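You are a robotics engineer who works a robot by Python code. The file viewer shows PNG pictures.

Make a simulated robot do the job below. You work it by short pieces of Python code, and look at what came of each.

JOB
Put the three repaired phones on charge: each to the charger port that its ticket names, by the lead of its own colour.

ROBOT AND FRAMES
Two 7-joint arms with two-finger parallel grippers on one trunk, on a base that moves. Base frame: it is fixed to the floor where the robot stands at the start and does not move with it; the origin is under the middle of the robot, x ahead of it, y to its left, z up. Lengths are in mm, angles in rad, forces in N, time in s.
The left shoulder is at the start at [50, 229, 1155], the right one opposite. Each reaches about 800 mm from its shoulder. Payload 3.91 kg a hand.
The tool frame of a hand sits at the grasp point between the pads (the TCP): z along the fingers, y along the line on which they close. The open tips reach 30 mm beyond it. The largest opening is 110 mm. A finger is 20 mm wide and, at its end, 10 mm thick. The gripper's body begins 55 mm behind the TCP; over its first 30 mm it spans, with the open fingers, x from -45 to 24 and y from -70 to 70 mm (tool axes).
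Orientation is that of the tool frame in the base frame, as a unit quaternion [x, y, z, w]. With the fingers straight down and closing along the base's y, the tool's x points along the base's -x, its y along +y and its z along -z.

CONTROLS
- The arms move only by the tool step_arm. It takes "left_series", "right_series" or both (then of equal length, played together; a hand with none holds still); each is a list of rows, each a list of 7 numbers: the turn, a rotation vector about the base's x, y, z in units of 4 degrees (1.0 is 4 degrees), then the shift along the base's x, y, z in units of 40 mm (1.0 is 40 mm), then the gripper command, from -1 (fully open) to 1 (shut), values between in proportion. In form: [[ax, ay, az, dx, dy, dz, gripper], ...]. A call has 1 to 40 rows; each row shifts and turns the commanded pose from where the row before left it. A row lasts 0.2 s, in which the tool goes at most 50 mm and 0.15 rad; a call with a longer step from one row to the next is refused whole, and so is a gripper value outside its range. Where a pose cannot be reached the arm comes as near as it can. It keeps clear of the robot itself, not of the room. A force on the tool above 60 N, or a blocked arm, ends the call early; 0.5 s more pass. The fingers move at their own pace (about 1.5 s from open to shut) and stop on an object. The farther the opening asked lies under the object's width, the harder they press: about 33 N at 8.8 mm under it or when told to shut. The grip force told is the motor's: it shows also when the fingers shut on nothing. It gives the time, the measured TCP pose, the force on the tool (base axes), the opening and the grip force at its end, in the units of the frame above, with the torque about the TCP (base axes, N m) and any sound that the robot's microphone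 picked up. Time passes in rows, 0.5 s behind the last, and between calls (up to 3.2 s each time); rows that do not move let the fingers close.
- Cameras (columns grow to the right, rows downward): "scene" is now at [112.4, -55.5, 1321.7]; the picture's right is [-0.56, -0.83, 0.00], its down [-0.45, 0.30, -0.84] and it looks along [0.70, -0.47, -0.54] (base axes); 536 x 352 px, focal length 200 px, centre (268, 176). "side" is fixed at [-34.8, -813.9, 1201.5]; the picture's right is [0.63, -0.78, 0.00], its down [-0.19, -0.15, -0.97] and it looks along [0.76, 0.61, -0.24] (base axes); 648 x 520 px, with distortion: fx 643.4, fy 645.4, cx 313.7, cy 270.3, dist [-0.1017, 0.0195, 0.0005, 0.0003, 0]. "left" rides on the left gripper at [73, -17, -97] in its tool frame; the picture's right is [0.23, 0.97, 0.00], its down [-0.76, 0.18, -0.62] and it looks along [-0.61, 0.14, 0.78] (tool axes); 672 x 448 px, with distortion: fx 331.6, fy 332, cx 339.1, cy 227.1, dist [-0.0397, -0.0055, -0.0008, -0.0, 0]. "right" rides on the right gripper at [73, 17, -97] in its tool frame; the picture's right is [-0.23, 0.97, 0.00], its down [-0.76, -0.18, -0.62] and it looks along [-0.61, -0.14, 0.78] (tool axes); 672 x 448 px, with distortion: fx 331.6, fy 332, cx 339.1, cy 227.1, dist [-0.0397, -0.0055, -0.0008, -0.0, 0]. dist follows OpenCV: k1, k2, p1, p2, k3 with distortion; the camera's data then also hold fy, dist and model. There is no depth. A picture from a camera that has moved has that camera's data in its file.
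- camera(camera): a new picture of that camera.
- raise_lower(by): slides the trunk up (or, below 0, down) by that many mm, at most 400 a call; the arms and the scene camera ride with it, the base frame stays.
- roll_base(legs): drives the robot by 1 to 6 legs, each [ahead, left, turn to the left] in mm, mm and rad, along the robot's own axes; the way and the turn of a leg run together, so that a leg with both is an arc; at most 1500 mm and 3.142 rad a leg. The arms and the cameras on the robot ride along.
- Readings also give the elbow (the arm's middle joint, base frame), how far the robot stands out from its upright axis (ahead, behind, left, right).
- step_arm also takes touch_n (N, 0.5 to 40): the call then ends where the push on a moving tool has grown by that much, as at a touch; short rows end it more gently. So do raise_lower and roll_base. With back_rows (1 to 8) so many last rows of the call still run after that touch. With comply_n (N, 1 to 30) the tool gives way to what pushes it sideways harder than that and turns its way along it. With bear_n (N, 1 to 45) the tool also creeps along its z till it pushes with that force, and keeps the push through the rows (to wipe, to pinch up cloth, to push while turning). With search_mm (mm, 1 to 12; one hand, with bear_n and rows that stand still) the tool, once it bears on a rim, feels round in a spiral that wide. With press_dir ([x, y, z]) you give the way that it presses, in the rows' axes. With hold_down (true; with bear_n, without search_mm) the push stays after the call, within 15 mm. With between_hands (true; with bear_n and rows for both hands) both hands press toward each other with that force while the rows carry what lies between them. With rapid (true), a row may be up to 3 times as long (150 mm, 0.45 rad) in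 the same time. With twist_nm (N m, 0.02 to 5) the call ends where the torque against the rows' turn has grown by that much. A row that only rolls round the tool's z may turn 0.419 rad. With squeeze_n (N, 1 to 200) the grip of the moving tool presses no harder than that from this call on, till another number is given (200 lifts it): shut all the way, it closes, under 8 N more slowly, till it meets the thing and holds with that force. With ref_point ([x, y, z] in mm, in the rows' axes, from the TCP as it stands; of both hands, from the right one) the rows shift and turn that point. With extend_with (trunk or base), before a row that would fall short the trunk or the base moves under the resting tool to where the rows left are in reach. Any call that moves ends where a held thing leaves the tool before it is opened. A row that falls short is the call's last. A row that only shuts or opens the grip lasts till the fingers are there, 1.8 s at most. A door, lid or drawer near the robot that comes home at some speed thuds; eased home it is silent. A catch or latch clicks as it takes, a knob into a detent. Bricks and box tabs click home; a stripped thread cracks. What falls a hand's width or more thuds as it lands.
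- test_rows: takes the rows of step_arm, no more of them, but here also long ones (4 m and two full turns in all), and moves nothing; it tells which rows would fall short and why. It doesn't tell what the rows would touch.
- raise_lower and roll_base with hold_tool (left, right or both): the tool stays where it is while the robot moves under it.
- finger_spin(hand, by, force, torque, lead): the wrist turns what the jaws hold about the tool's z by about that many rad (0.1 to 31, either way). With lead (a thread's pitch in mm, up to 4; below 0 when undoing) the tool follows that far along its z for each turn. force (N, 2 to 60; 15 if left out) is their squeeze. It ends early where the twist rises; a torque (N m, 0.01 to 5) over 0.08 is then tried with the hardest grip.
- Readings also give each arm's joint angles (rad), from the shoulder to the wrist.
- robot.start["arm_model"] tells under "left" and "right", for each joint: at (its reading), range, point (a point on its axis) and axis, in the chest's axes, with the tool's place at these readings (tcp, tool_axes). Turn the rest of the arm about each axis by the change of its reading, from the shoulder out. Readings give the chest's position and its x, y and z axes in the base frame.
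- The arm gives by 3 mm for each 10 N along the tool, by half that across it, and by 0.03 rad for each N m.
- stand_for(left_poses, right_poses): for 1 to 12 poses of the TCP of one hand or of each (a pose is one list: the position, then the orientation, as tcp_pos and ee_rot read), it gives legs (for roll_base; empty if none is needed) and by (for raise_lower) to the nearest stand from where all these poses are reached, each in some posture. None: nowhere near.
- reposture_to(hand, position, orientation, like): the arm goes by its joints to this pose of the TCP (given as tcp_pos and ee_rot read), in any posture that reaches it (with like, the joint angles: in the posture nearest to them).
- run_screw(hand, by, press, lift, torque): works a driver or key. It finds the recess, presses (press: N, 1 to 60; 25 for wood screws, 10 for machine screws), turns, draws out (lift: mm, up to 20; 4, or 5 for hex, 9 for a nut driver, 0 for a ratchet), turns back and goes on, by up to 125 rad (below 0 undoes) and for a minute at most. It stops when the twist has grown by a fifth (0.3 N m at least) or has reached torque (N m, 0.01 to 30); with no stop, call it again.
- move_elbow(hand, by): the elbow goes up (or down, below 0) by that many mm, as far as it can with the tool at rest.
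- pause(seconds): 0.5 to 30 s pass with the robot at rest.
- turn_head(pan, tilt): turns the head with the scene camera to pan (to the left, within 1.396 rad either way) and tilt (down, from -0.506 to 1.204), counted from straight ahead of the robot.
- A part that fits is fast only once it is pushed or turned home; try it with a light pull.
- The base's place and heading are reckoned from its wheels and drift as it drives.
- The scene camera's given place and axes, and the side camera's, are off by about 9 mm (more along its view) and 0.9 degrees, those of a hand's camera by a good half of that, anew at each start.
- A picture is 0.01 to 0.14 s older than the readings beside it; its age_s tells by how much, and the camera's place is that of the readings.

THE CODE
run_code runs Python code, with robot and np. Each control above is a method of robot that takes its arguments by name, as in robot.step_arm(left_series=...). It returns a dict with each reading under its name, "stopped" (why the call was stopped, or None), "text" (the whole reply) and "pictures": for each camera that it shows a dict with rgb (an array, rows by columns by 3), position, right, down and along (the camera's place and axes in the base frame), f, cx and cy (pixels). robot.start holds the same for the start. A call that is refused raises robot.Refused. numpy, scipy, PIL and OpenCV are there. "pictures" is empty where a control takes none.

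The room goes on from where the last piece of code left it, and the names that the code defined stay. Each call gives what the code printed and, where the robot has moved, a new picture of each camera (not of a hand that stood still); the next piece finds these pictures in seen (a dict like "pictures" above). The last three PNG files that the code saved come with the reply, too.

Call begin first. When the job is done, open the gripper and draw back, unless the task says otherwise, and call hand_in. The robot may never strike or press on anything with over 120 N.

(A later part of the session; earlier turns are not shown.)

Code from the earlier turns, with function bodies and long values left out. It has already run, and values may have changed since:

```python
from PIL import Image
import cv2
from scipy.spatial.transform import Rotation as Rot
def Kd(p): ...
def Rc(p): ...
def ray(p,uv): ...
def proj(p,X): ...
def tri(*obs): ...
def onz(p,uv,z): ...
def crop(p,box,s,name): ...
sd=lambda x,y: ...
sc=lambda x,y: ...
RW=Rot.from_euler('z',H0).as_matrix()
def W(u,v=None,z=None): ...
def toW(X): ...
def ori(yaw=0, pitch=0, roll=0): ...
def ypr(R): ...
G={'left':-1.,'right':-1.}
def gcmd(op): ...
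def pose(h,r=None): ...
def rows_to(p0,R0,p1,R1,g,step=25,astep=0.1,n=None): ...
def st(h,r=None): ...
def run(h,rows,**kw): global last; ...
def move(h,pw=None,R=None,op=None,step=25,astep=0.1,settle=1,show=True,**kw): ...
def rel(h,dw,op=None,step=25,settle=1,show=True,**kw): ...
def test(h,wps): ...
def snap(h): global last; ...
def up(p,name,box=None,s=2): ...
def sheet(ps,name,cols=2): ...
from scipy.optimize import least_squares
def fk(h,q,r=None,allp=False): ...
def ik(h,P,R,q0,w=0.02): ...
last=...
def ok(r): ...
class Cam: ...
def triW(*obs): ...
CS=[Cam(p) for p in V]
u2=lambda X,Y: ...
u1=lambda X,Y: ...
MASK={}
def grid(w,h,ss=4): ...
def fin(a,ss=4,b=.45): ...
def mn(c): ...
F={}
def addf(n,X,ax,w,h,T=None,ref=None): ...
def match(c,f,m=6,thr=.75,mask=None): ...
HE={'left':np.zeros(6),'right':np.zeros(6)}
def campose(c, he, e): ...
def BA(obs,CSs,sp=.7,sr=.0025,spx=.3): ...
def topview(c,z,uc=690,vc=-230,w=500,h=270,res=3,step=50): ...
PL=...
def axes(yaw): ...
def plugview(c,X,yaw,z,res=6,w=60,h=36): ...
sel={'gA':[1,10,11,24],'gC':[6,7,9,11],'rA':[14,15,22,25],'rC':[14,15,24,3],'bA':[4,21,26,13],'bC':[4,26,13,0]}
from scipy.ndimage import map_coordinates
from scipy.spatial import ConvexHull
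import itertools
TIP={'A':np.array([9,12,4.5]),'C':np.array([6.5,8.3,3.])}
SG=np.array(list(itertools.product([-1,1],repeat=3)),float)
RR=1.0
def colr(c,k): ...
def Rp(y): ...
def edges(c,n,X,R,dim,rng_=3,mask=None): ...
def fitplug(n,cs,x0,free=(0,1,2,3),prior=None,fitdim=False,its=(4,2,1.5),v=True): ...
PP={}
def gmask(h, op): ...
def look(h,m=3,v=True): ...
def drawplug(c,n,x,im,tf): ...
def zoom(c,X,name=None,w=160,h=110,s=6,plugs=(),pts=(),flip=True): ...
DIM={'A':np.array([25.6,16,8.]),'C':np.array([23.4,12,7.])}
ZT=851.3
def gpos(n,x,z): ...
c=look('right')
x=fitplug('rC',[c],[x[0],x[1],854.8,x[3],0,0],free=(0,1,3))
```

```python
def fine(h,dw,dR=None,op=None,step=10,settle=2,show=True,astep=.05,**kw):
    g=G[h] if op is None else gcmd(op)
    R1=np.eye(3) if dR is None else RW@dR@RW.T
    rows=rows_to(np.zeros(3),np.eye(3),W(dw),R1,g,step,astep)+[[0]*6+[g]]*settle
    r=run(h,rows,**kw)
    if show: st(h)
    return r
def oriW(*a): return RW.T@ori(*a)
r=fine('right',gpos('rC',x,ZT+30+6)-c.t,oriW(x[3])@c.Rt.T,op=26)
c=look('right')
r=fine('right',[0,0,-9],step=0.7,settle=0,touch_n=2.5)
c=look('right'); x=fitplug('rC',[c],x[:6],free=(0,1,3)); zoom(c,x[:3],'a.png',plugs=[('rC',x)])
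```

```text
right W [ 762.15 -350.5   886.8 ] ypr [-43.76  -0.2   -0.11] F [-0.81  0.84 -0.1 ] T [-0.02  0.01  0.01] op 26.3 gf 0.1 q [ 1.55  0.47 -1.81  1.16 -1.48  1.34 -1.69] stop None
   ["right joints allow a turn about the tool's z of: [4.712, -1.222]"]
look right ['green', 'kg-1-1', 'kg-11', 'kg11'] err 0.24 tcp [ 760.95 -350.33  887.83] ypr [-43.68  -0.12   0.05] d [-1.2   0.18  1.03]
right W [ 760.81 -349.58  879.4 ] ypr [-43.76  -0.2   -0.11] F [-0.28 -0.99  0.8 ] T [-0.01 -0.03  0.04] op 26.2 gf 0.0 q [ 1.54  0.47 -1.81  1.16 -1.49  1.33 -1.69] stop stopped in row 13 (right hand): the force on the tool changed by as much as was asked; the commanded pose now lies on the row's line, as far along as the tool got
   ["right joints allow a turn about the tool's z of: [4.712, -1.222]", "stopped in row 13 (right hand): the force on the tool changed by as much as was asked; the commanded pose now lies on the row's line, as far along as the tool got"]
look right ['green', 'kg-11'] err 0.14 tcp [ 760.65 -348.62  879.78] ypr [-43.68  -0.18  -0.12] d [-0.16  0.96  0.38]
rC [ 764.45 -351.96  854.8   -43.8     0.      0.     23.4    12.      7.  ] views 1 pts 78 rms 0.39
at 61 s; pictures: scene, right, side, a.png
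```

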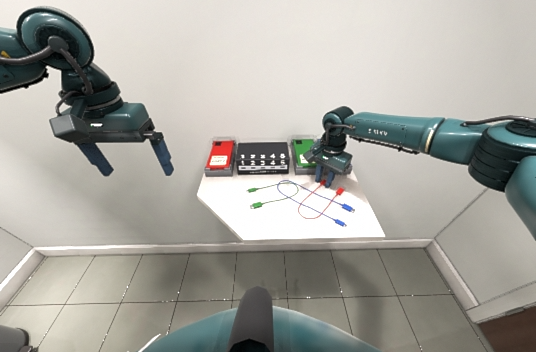

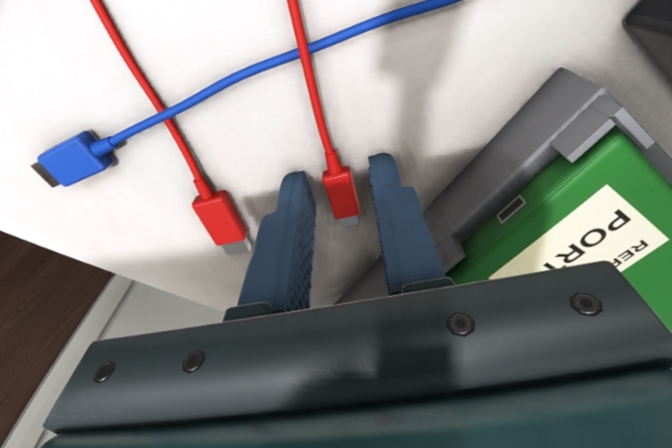

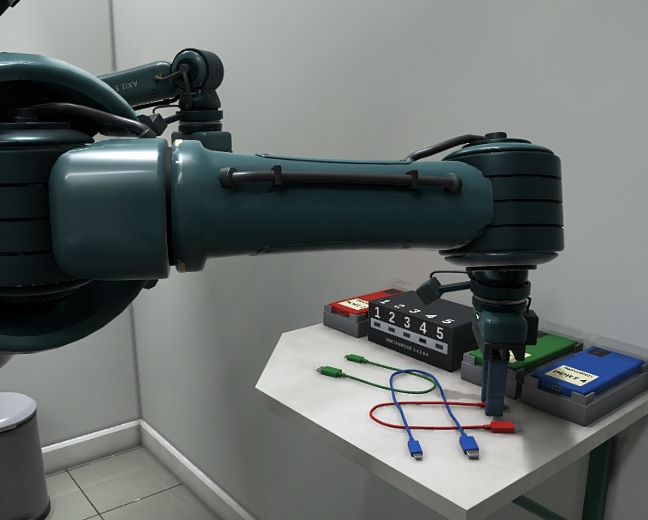

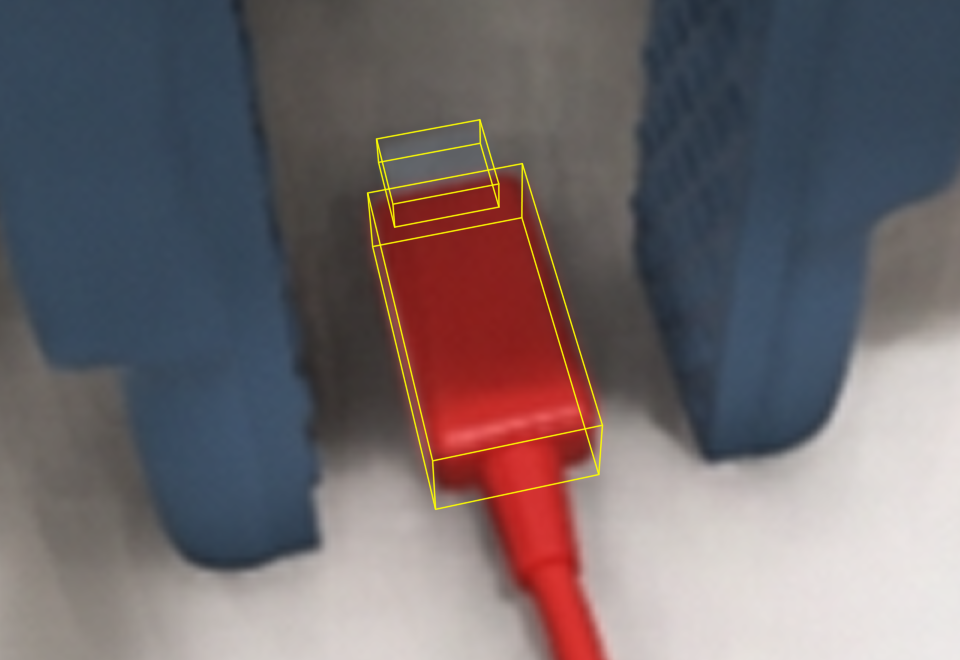

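```python
ZG=880.6
r=fine('right',[0,0,0.9],show=False)
def grip(h,op,n=2):
    r=run(h,[[0]*6+[gcmd(op)]]*n); st(h); return r
def intool(c,x):
    X=c.Rt.T@(x[:3]-c.t); R=c.Rt.T@Rp(x[3:6]); return X,R
def fromtool(c,XR):
    R=c.Rt@XR[1]; e=Rot.from_matrix(R).as_euler('ZYX',degrees=True); return np.r_[c.t+c.Rt@XR[0],e[0],-e[1],e[2]]
c0=look('right'); x0=fitplug('rC',[c0],x[:6],free=(0,1,3)); print(intool(c0,x0)[0])
r=grip('right',0,3)
c=look('right'); a=zoom(c,x[:3],plugs=[('rC',x0)])
r=fine('right',[0,0,9])
c2=look('right'); xx=fromtool(c2,intool(c0,x0)); b=zoom(c2,xx[:3],plugs=[('rC',xx)])
Image.fromarray(np.hstack([a,b])).save('a.png')
```

```text
look right ['green', 'kg-11'] err 0.21 tcp [ 761.01 -349.47  882.19] ypr [-43.7   -0.18  -0.07] d [-0.08  0.45  1.39]
rC [ 764.54 -351.85  854.8   -43.72    0.      0.     23.4    12.      7.  ] views 1 pts 77 rms 0.4
[-4.28  0.75 27.37]
right W [ 761.11 -350.02  880.9 ] ypr [-43.76  -0.2   -0.11] F [-0.64 -0.35  0.3 ] T [-0.01  0.02  0.  ] op 11.1 gf 32.8 q [ 1.54  0.47 -1.81  1.16 -1.49  1.33 -1.69] stop None
   ["right joints allow a turn about the tool's z of: [4.712, -1.222]"]
look right ['green', 'kg-11'] err 0.21 tcp [ 761.08 -349.58  882.29] ypr [-43.7   -0.18  -0.07] d [-0.03  0.45  1.39]
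right W [ 759.   -350.21  890.4 ] ypr [-43.76  -0.2   -0.11] F [ 0.34 -0.13  0.1 ] T [ 0.    0.03 -0.01] op 11.1 gf 32.7 q [ 1.56  0.47 -1.8   1.17 -1.48  1.35 -1.69] stop None
   ["right joints allow a turn about the tool's z of: [4.712, -1.222]"]
look right ['green', 'kg-1-1', 'kg-11', 'kg11'] err 0.21 tcp [ 759.46 -349.42  891.21] ypr [-43.73  -0.15   0.02] d [0.46 0.79 0.81]
at 64 s; pictures: scene, right, side, a.png
```

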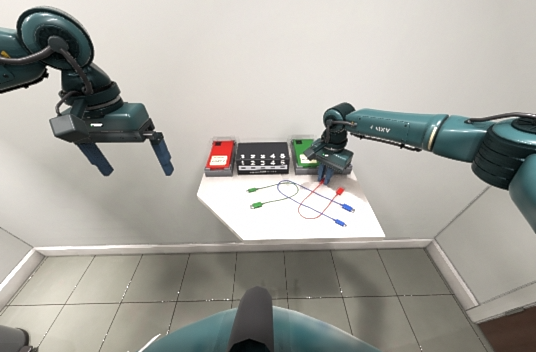

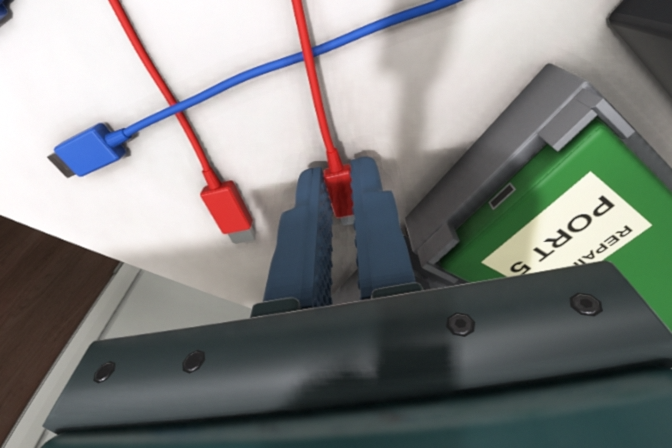

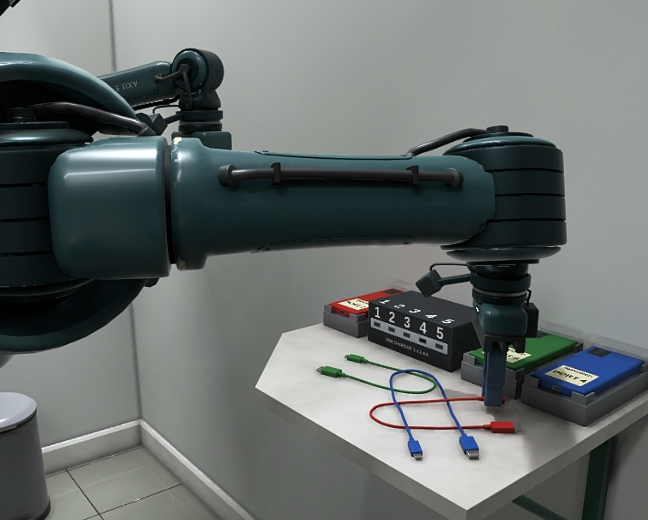

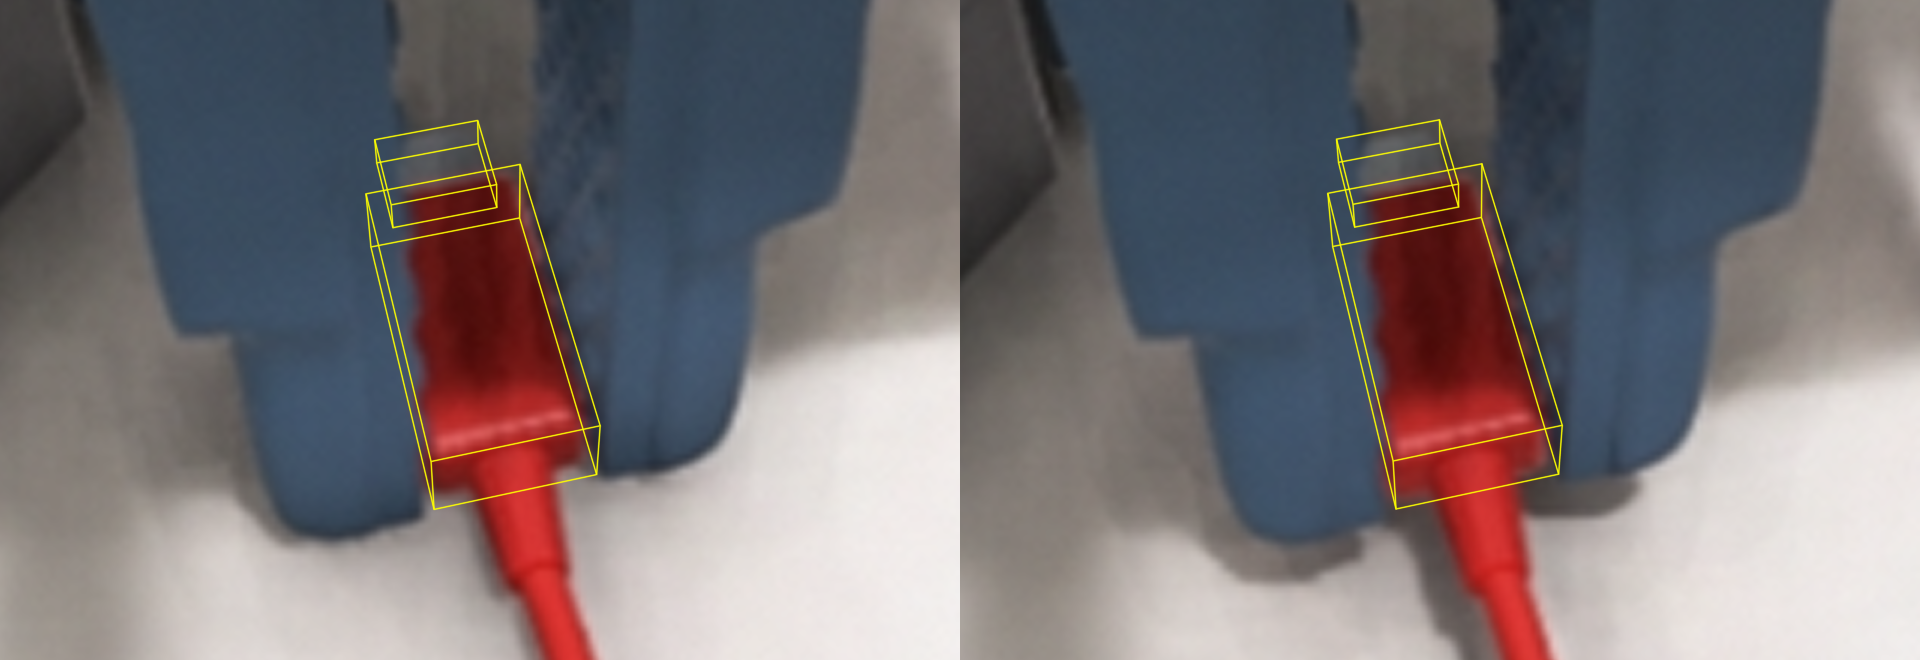

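```python
r=move('right',[728,-317,890.5],step=6,settle=1)
c=look('right'); a=topview(c,853,uc=690,vc=-280,w=300,h=250,res=3)
r=move('right',[698,-286,890.5],step=6,settle=2)
c=look('right'); b=topview(c,853,uc=690,vc=-280,w=300,h=250,res=3)
Image.fromarray(np.hstack([a,b])).save('a.png')
```

```text
right W [ 731.35 -315.56  890.1 ] ypr [-43.76  -0.2   -0.11] F [-0.3  -0.48 -0.8 ] T [-0.   -0.03 -0.02] op 11.1 gf 33.0 q [ 1.57  0.48 -1.81  1.33 -1.51  1.34 -1.53] stop None
   ["right joints allow a turn about the tool's z of: [4.538, -1.396]"]
look right [] err None tcp [ 731.35 -315.56  890.1 ] ypr [-43.76  -0.2   -0.11] d [0. 0. 0.]
right W [ 697.31 -286.09  889.9 ] ypr [-43.76  -0.2   -0.11] F [-0.54 -0.33  1.  ] T [-0.    0.02 -0.01] op 11.1 gf 33.2 q [ 1.58  0.47 -1.81  1.48 -1.54  1.33 -1.38] stop None
   ["right joints allow a turn about the tool's z of: [4.363, -1.571]"]
look right [] err None tcp [ 697.31 -286.09  889.9 ] ypr [-43.76  -0.2   -0.11] d [0. 0. 0.]
at 68 s; pictures: scene, right, side, a.png
```

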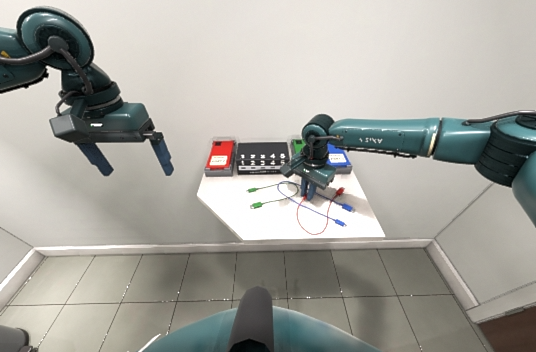

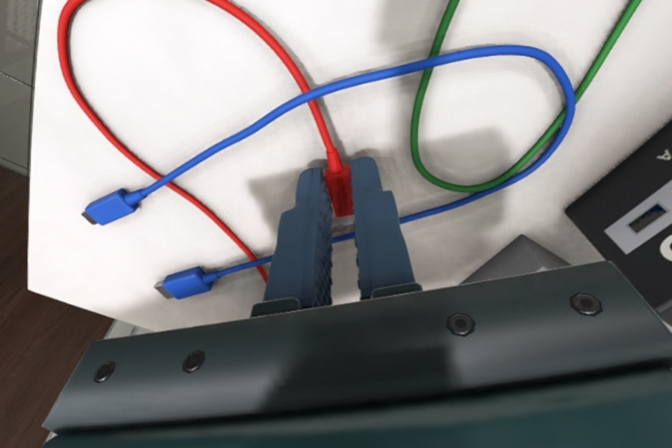

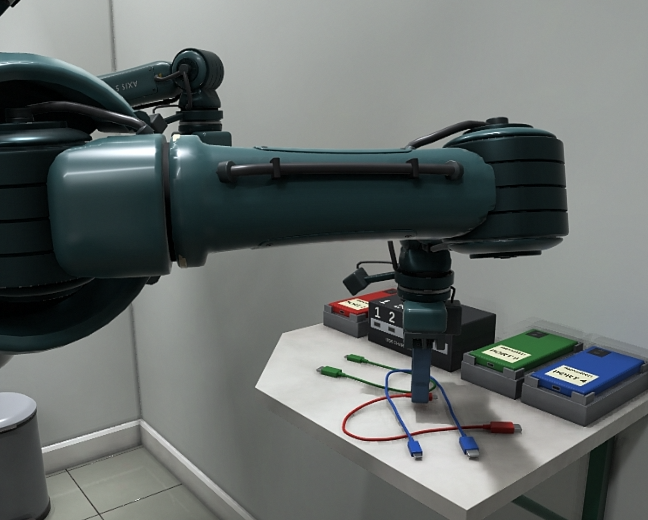

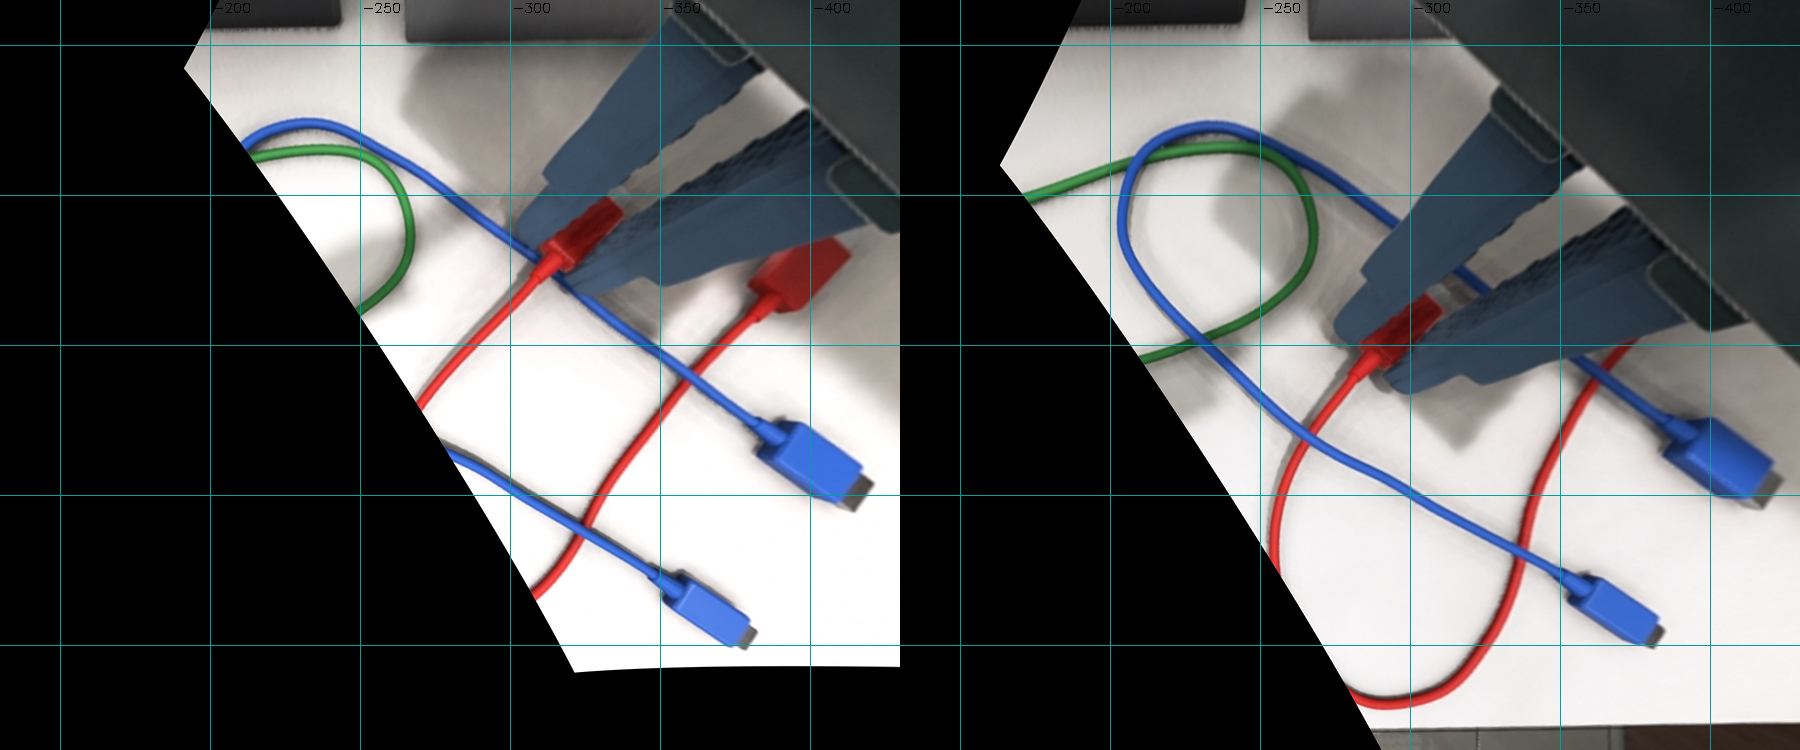

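```python
r=fine('right',[-2,2,-5],step=3,show=False)
r=fine('right',[0,0,-4.2],step=.7,settle=0,touch_n=2.5)
r=grip('right',24,2)
r=fine('right',[0,0,50],step=12,settle=0,show=False)
r=move('right',[660,-310,1060],ori(0,-12),op=110,settle=2)
c=look('right'); Image.fromarray(topview(c,853,uc=690,vc=-220,w=520,h=300)).save('a.png')
```

```text
right W [ 694.18 -284.97  881.3 ] ypr [-43.76  -0.36  -0.06] F [-0.54 -0.33  0.6 ] T [-0.01  0.02  0.03] op 11.1 gf 32.7 q [ 1.56  0.47 -1.82  1.48 -1.55  1.32 -1.37] stop None
   ["right joints allow a turn about the tool's z of: [4.363, -1.571]"]
right W [ 695.26 -285.64  879.6 ] ypr [-43.76  -0.2   -0.11] F [ 0.5 -0.4 -0.8] T [ 0.04 -0.03  0.04] op 24.2 gf 0.1 q [ 1.56  0.47 -1.82  1.47 -1.55  1.32 -1.38] stop None
   ["right joints allow a turn about the tool's z of: [4.363, -1.571]"]
right W [ 659.08 -310.26 1059.9 ] ypr [ -0.08 -11.44   0.07] F [ 0.55  1.15 -0.7 ] T [-0.04 -0.01 -0.01] op 109.8 gf 0.0 q [ 1.8   0.55 -1.61  1.49 -1.22  1.77 -2.17] stop None
   ["right joints allow a turn about the tool's z of: [5.585, -0.873]"]
look right ['p5', 'd5', 'kr11', 'kg-11', 'kg11', 'kb-11', 'kb11'] err 0.07 tcp [ 658.84 -309.84 1060.29] ypr [ -0.03 -11.42   0.18] d [-0.24  0.42  0.39]
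at 75 s; pictures: scene, right, side, a.png
```

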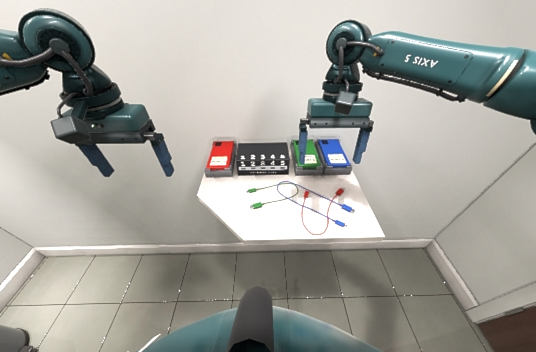

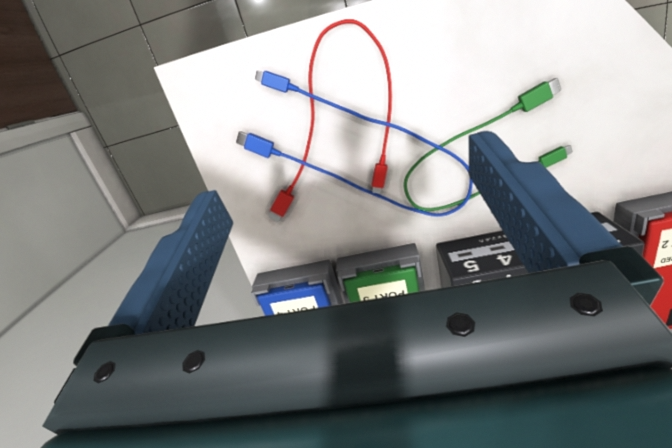

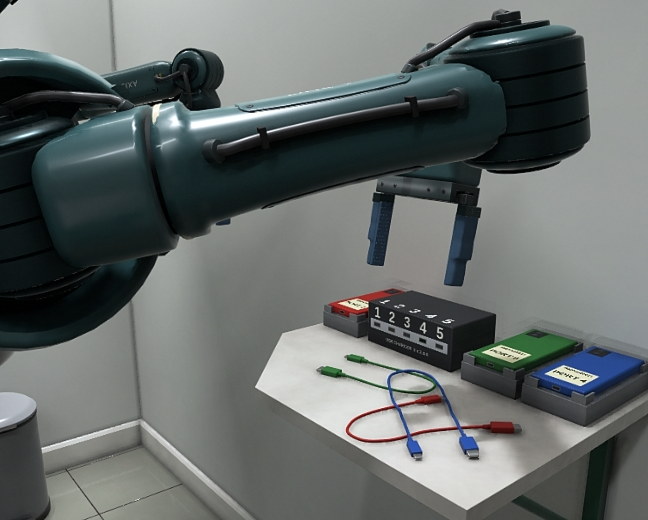

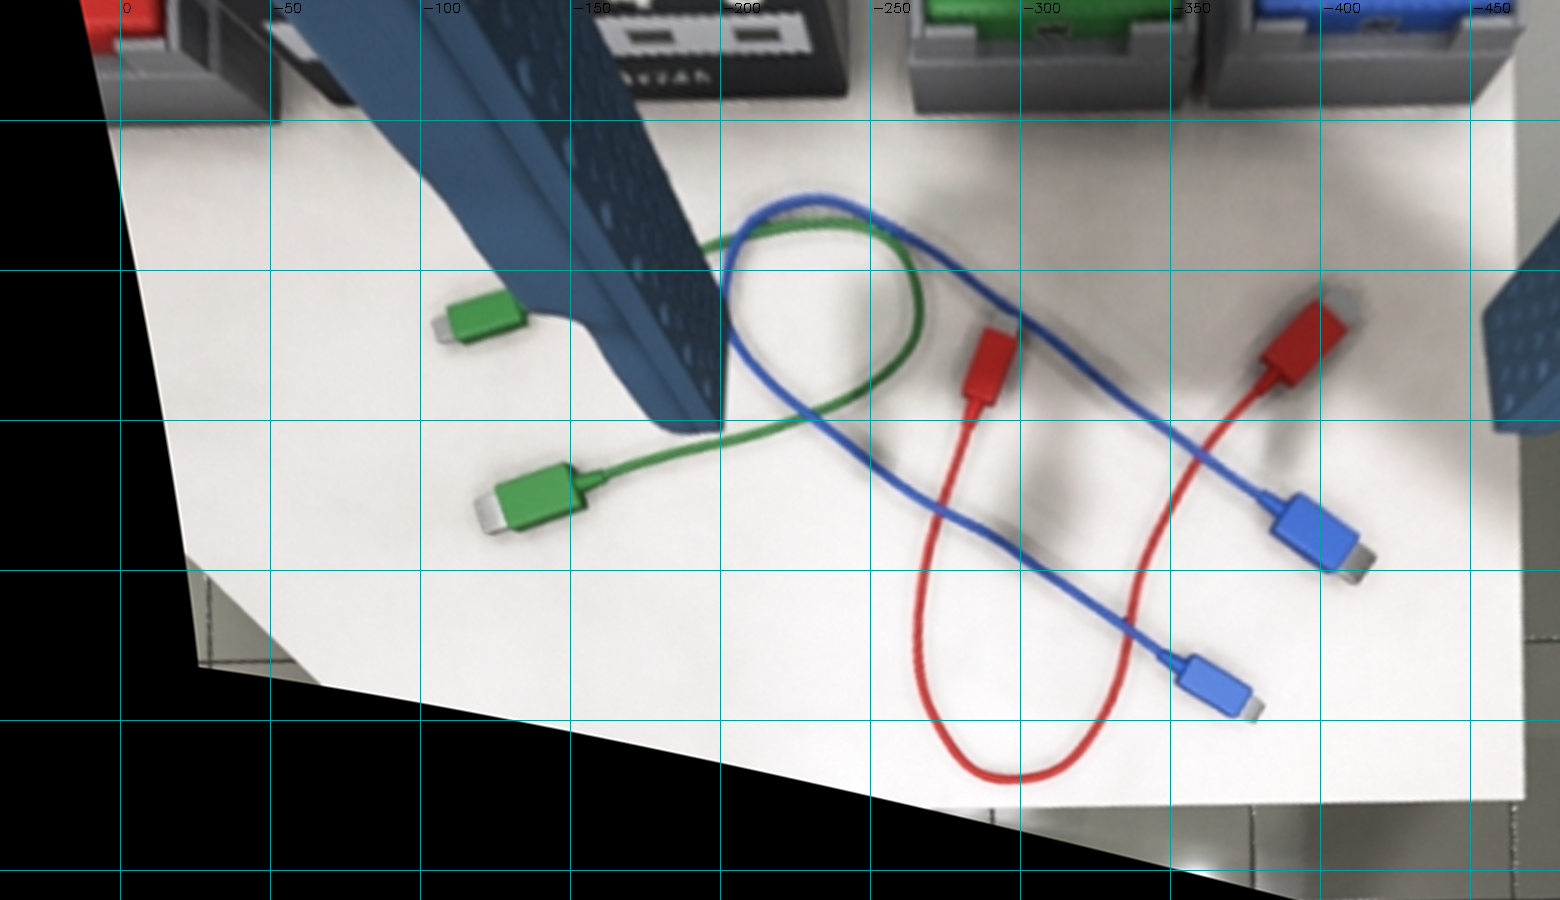

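```python
ZP={'A':855.0,'C':854.5}
def hover(h,n,x,op=None,zh=25,ztravel=985):
    op=op or DIM[n[1]][1]+14
    p0,R0=pose(h); y0=ypr(R0)[0]
    turnto(h,gpos(n,x,ztravel),x[3],op=op)
    move(h,gpos(n,x,ZG+zh),ori(x[3]),settle=2,step=20,show=False)
    c=look(h); x=fitplug(n,[c],[x[0],x[1],ZP[n[1]],x[3],0,0],free=(0,1,3),its=(6,3,2,1.5)); return c,x
def turnto(h,pw,yaw,op=None,step=25,astep=.1,show=False,settle=0):
    # yaw is taken unwrapped in the hand's own range
    p0,R0=pose(h); a0=ypr(R0)
    if h=='right' and a0[0]>60: a0[0]-=360
    if h=='left' and a0[0]<-80: a0[0]+=360
    g=G[h] if op is None else gcmd(op); k=max(1,int(np.ceil(abs(yaw-a0[0])/90))); rows=[]; pa,Ra=p0,R0
    for i in range(1,k+1):
        pb=p0+(W(pw)-p0)*i/k; Rb=ori(*(a0+(np.array([yaw,0,0])-a0)*i/k)); rows+=rows_to(pa,Ra,pb,Rb,g,step,astep); pa,Ra=pb,Rb
    r=run(h,rows+[[0]*6+[g]]*settle)
    if show or not ok(r): st(h)
    assert ok(r)
    return r
def down(h,n,c,x):
    fine(h,gpos(n,x,ZG+4)-c.t,oriW(x[3])@c.Rt.T,show=False)
    r=fine(h,[0,0,-8],step=.6,settle=0,touch_n=2.5)
    c=look(h); x=fitplug(n,[c],x[:6],free=(0,1,3)); print('in tool',intool(c,x)[0]); return c,x
x=PP['bA']
test('right',[(gpos('bA',x,985),ori(-62)),(gpos('bA',x,985),ori(-124)),(gpos('bA',x,880),ori(-124)),([680,-340,1050],ori(-62)),([750,-189,950],ori(0)),([792,-189,910],ori(1))])
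c,x=hover('right','bA',x)
zoom(c,x[:3],'a.png',plugs=[('bA',x)])
```

```text
every row is in reach
look right [] err None tcp [ 663.62 -394.41  905.5 ] ypr [-124.84    0.09   -0.4 ] d [0. 0. 0.]
bA [ 661.4  -398.1   855.   -126.26    0.      0.     25.6    16.      8.  ] views 1 pts 89 rms 0.75
at 81 s; pictures: scene, right, side, a.png
```

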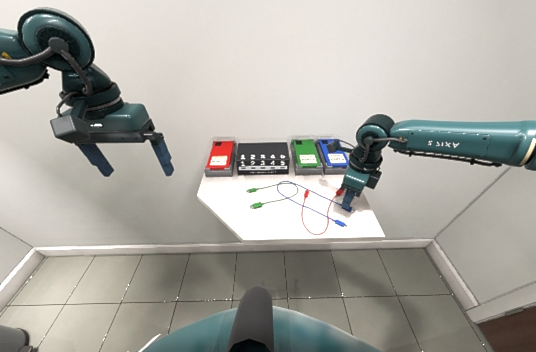

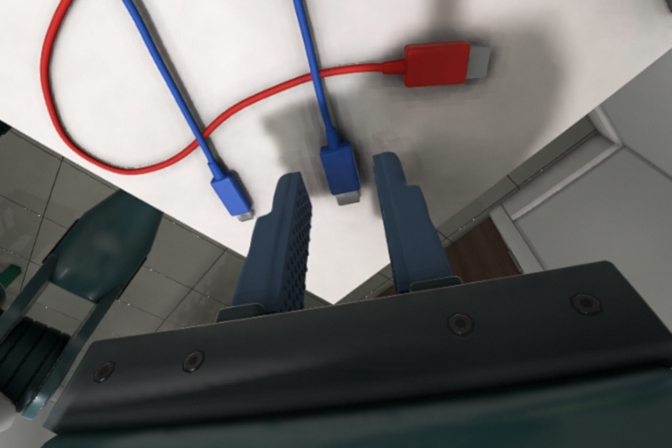

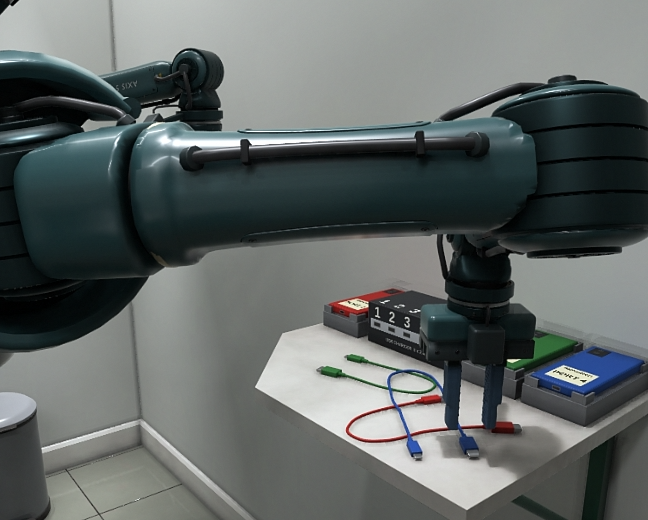

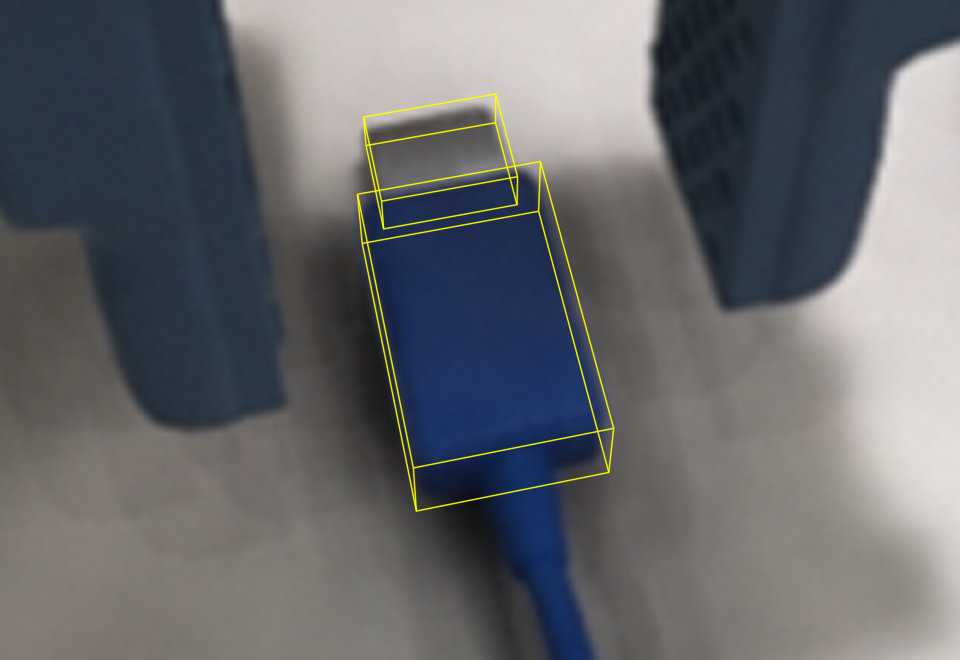

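```python
x[3]=-125.3
c0,x0=down('right','bA',c,x)
r=grip('right',0,3)
r=fine('right',[0,0,30])
c2=look('right'); xx=fromtool(c2,intool(c0,x0)); b=zoom(c2,xx[:3],plugs=[('bA',xx)]); a=zoom(c0,x0[:3],plugs=[('bA',x0)])
Image.fromarray(np.hstack([a,b])).save('a.png'); HOLD=intool(c0,x0)
```

```text
right W [ 663.21 -397.07  880.3 ] ypr [-125.46    0.08    0.21] F [0.72 0.89 0.1 ] T [-0.02  0.03  0.  ] op 30.4 gf 0.2 q [ 1.64  0.79 -1.95  1.7  -1.56  1.24 -0.05] stop stopped in row 13 (right hand): the force on the tool changed by as much as was asked; the commanded pose now lies on the row's line, as far along as the tool got
   ["right joints allow a turn about the tool's z of: [2.967, -2.793]", "stopped in row 13 (right hand): the force on the tool changed by as much as was asked; the commanded pose now lies on the row's line, as far along as the tool got"]
look right [] err None tcp [ 663.21 -397.07  880.3 ] ypr [-125.46    0.08    0.21] d [0. 0. 0.]
bA [ 659.54 -399.23  855.   -125.31    0.      0.     25.6    16.      8.  ] views 1 pts 97 rms 0.57
in tool [-3.86 -1.83 25.3 ]
right W [ 663.21 -397.07  880.3 ] ypr [-125.46    0.08    0.21] F [ 0.25  0.26 -0.1 ] T [ 0.05  0.04 -0.04] op 14.7 gf 32.9 q [ 1.65  0.79 -1.95  1.7  -1.56  1.24 -0.05] stop None
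   ["right joints allow a turn about the tool's z of: [2.967, -2.793]"]
right W [ 664.21 -395.61  909.3 ] ypr [-125.46    0.08    0.21] F [ 0.7  -0.35 -0.8 ] T [0.   0.03 0.  ] op 14.7 gf 32.7 q [ 1.7   0.81 -1.92  1.72 -1.52  1.31 -0.06] stop None
   ["right joints allow a turn about the tool's z of: [2.967, -2.793]"]
look right [] err None tcp [ 664.21 -395.61  909.3 ] ypr [-125.46    0.08    0.21] d [0. 0. 0.]
at 88 s; pictures: scene, right, side, a.png
```

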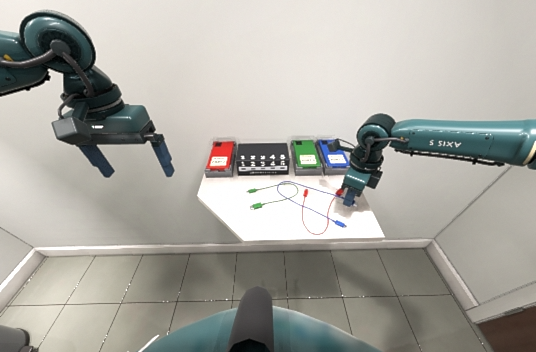

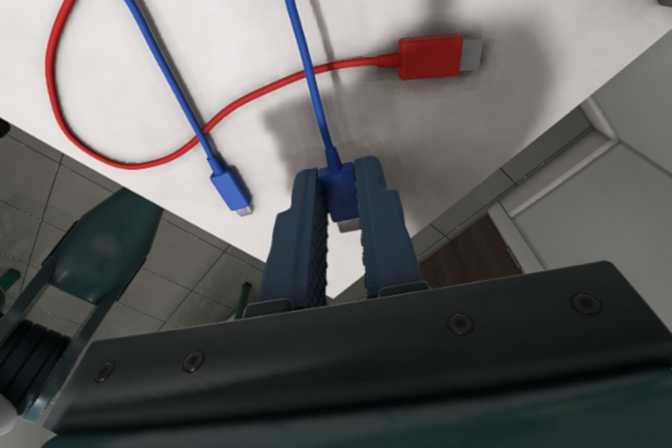

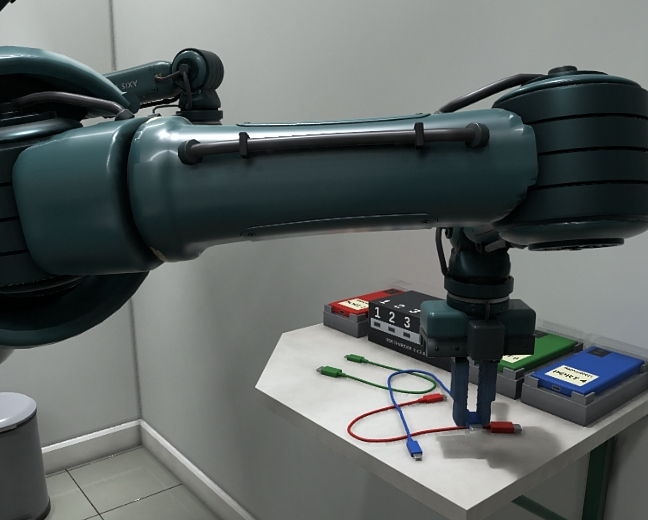

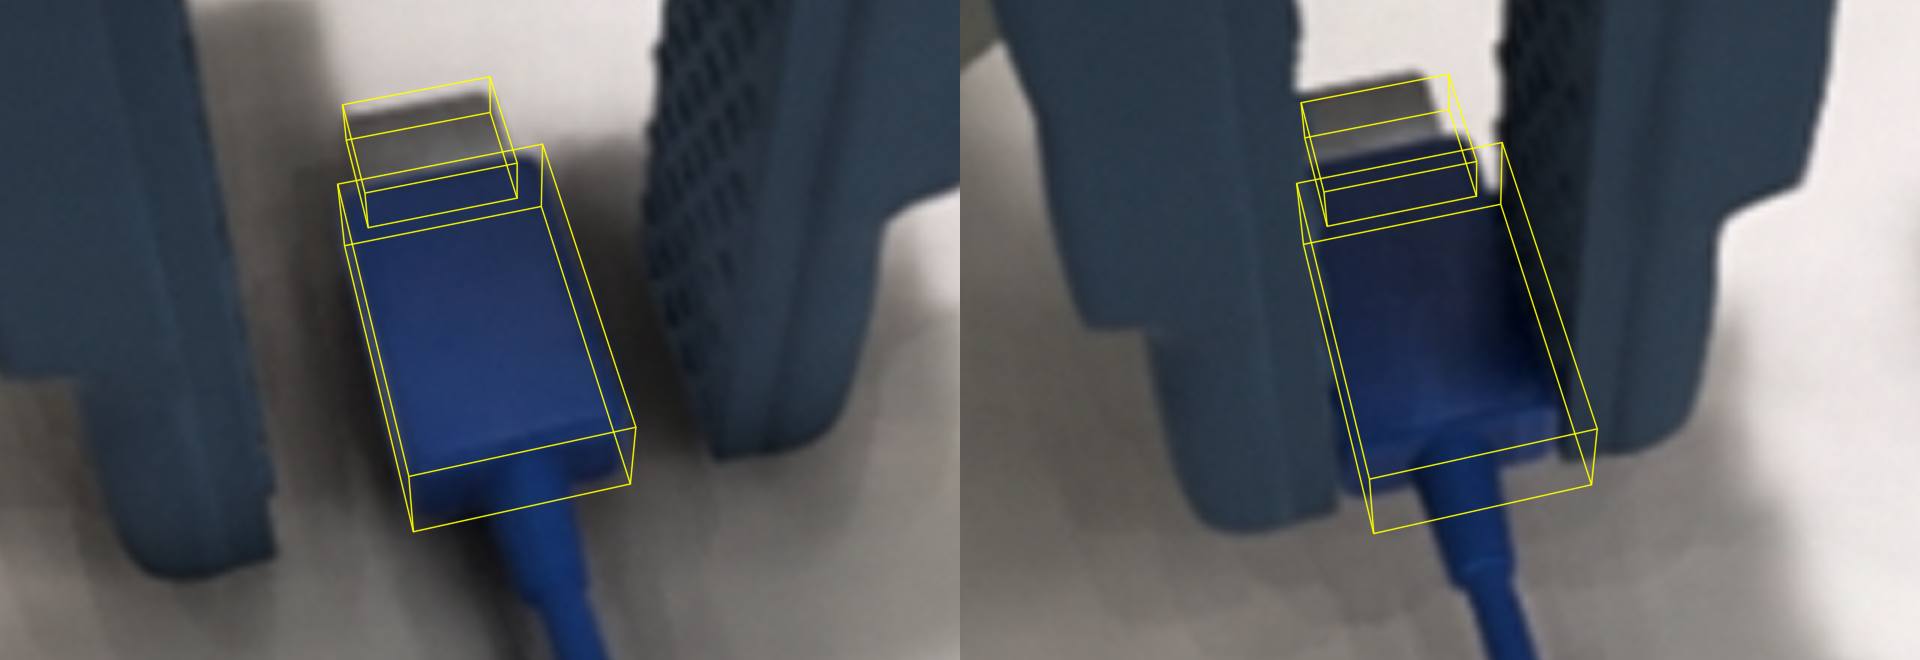

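```python
def sidecrop():
    return robot.camera(camera='side')['pictures']['side']['rgb'][220:520,250:648]
def scenecrop():
    return cv2.resize(robot.camera(camera='scene')['pictures']['scene']['rgb'][110:260,190:389],None,fx=2,fy=2,interpolation=cv2.INTER_CUBIC)
fr=[]
def rec(): fr.append(np.vstack([sidecrop(),scenecrop()]))
def showrec(name='a.png'):
    Image.fromarray(np.hstack(fr)).save(name); fr.clear()
turnto('right',[680,-380,990],-110,step=12,settle=1); rec()
turnto('right',[705,-345,1020],-75,step=12,settle=1); rec()
turnto('right',[725,-290,1020],-40,step=12,settle=1,show=True); rec()
showrec()
```

```text
right W [ 724.64 -289.71 1018.8 ] ypr [-39.91  -0.05  -0.15] F [-0.69  0.76  1.1 ] T [ 0.   -0.02  0.03] op 14.7 gf 32.6 q [ 1.76  0.44 -1.71  1.34 -1.39  1.56 -1.55] stop None
   ["right joints allow a turn about the tool's z of: [4.712, -1.396]"]
at 93 s; pictures: scene, right, side, a.png
```

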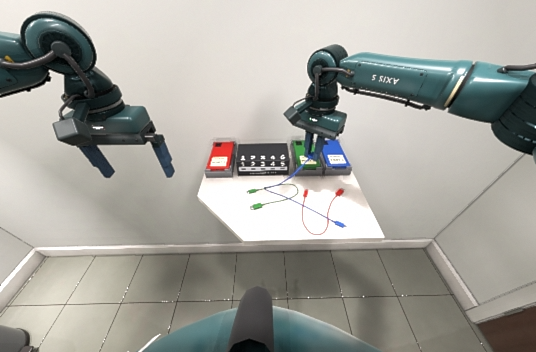

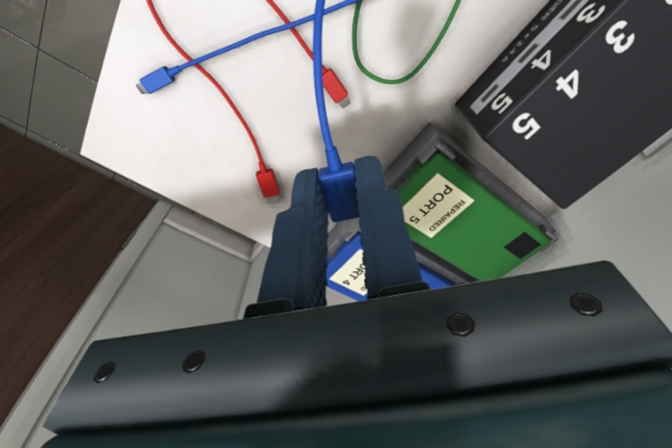

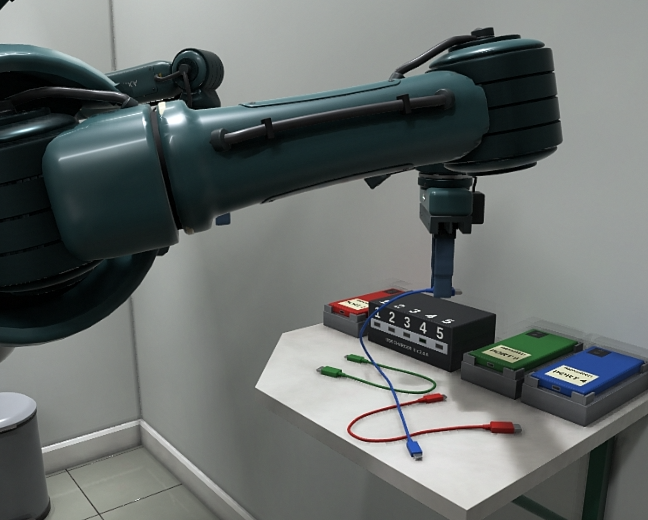

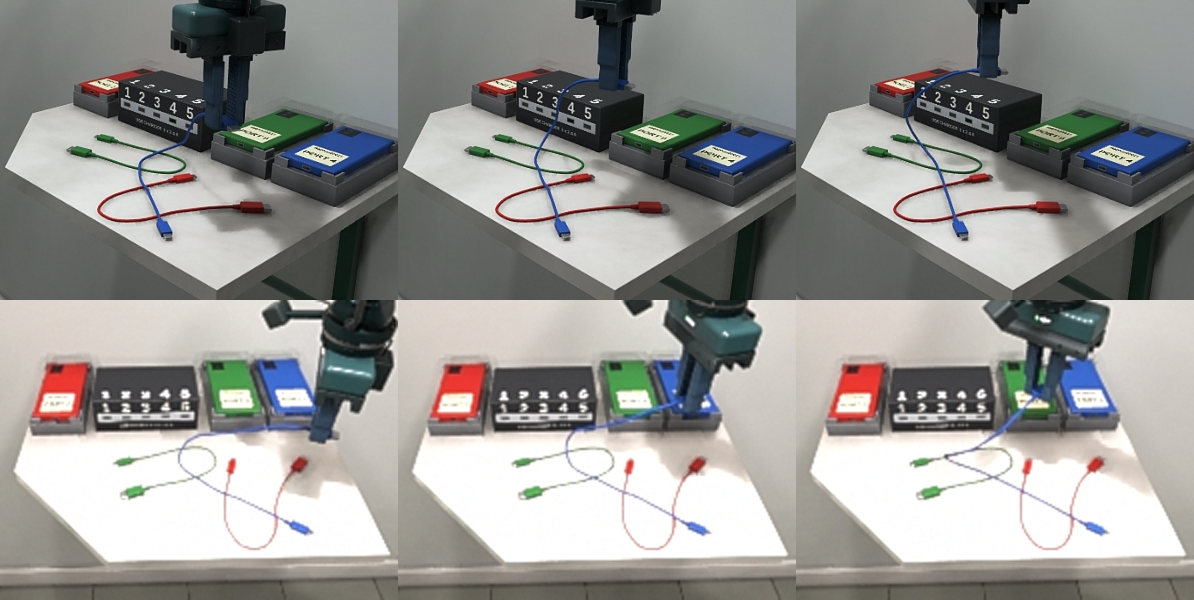

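```python
turnto('right',[750,-240,1020],5,step=12,settle=1); rec()
turnto('right',[755,-210,965],8,step=12,settle=1); rec()
turnto('right',[760,-189,912],1,step=12,settle=2,show=True); rec()
showrec()
c=look('right'); zoom(c,[790,-189,885],'b.png',plugs=[('bA',fromtool(c,HOLD))],pts=[F['p4']['X']])
```

```text
right W [ 760.15 -189.69  910.8 ] ypr [ 1.24 -0.1  -0.13] F [0.25 0.26 0.2 ] T [-0.01 -0.    0.01] op 14.7 gf 32.6 q [ 1.54  0.07 -1.74  0.91 -1.49  1.42 -2.32] stop None
   ["right joints allow a turn about the tool's z of: [5.411, -0.698]"]
look right ['p1', 'p2', 'x1', 'green', 'kg-11', 'kg11', 'kb-11'] err 0.11 tcp [ 759.42 -189.9   910.22] ypr [ 1.27 -0.14 -0.13] d [-0.73 -0.21 -0.58]
at 98 s; pictures: scene, right, side, a.png, b.png
```

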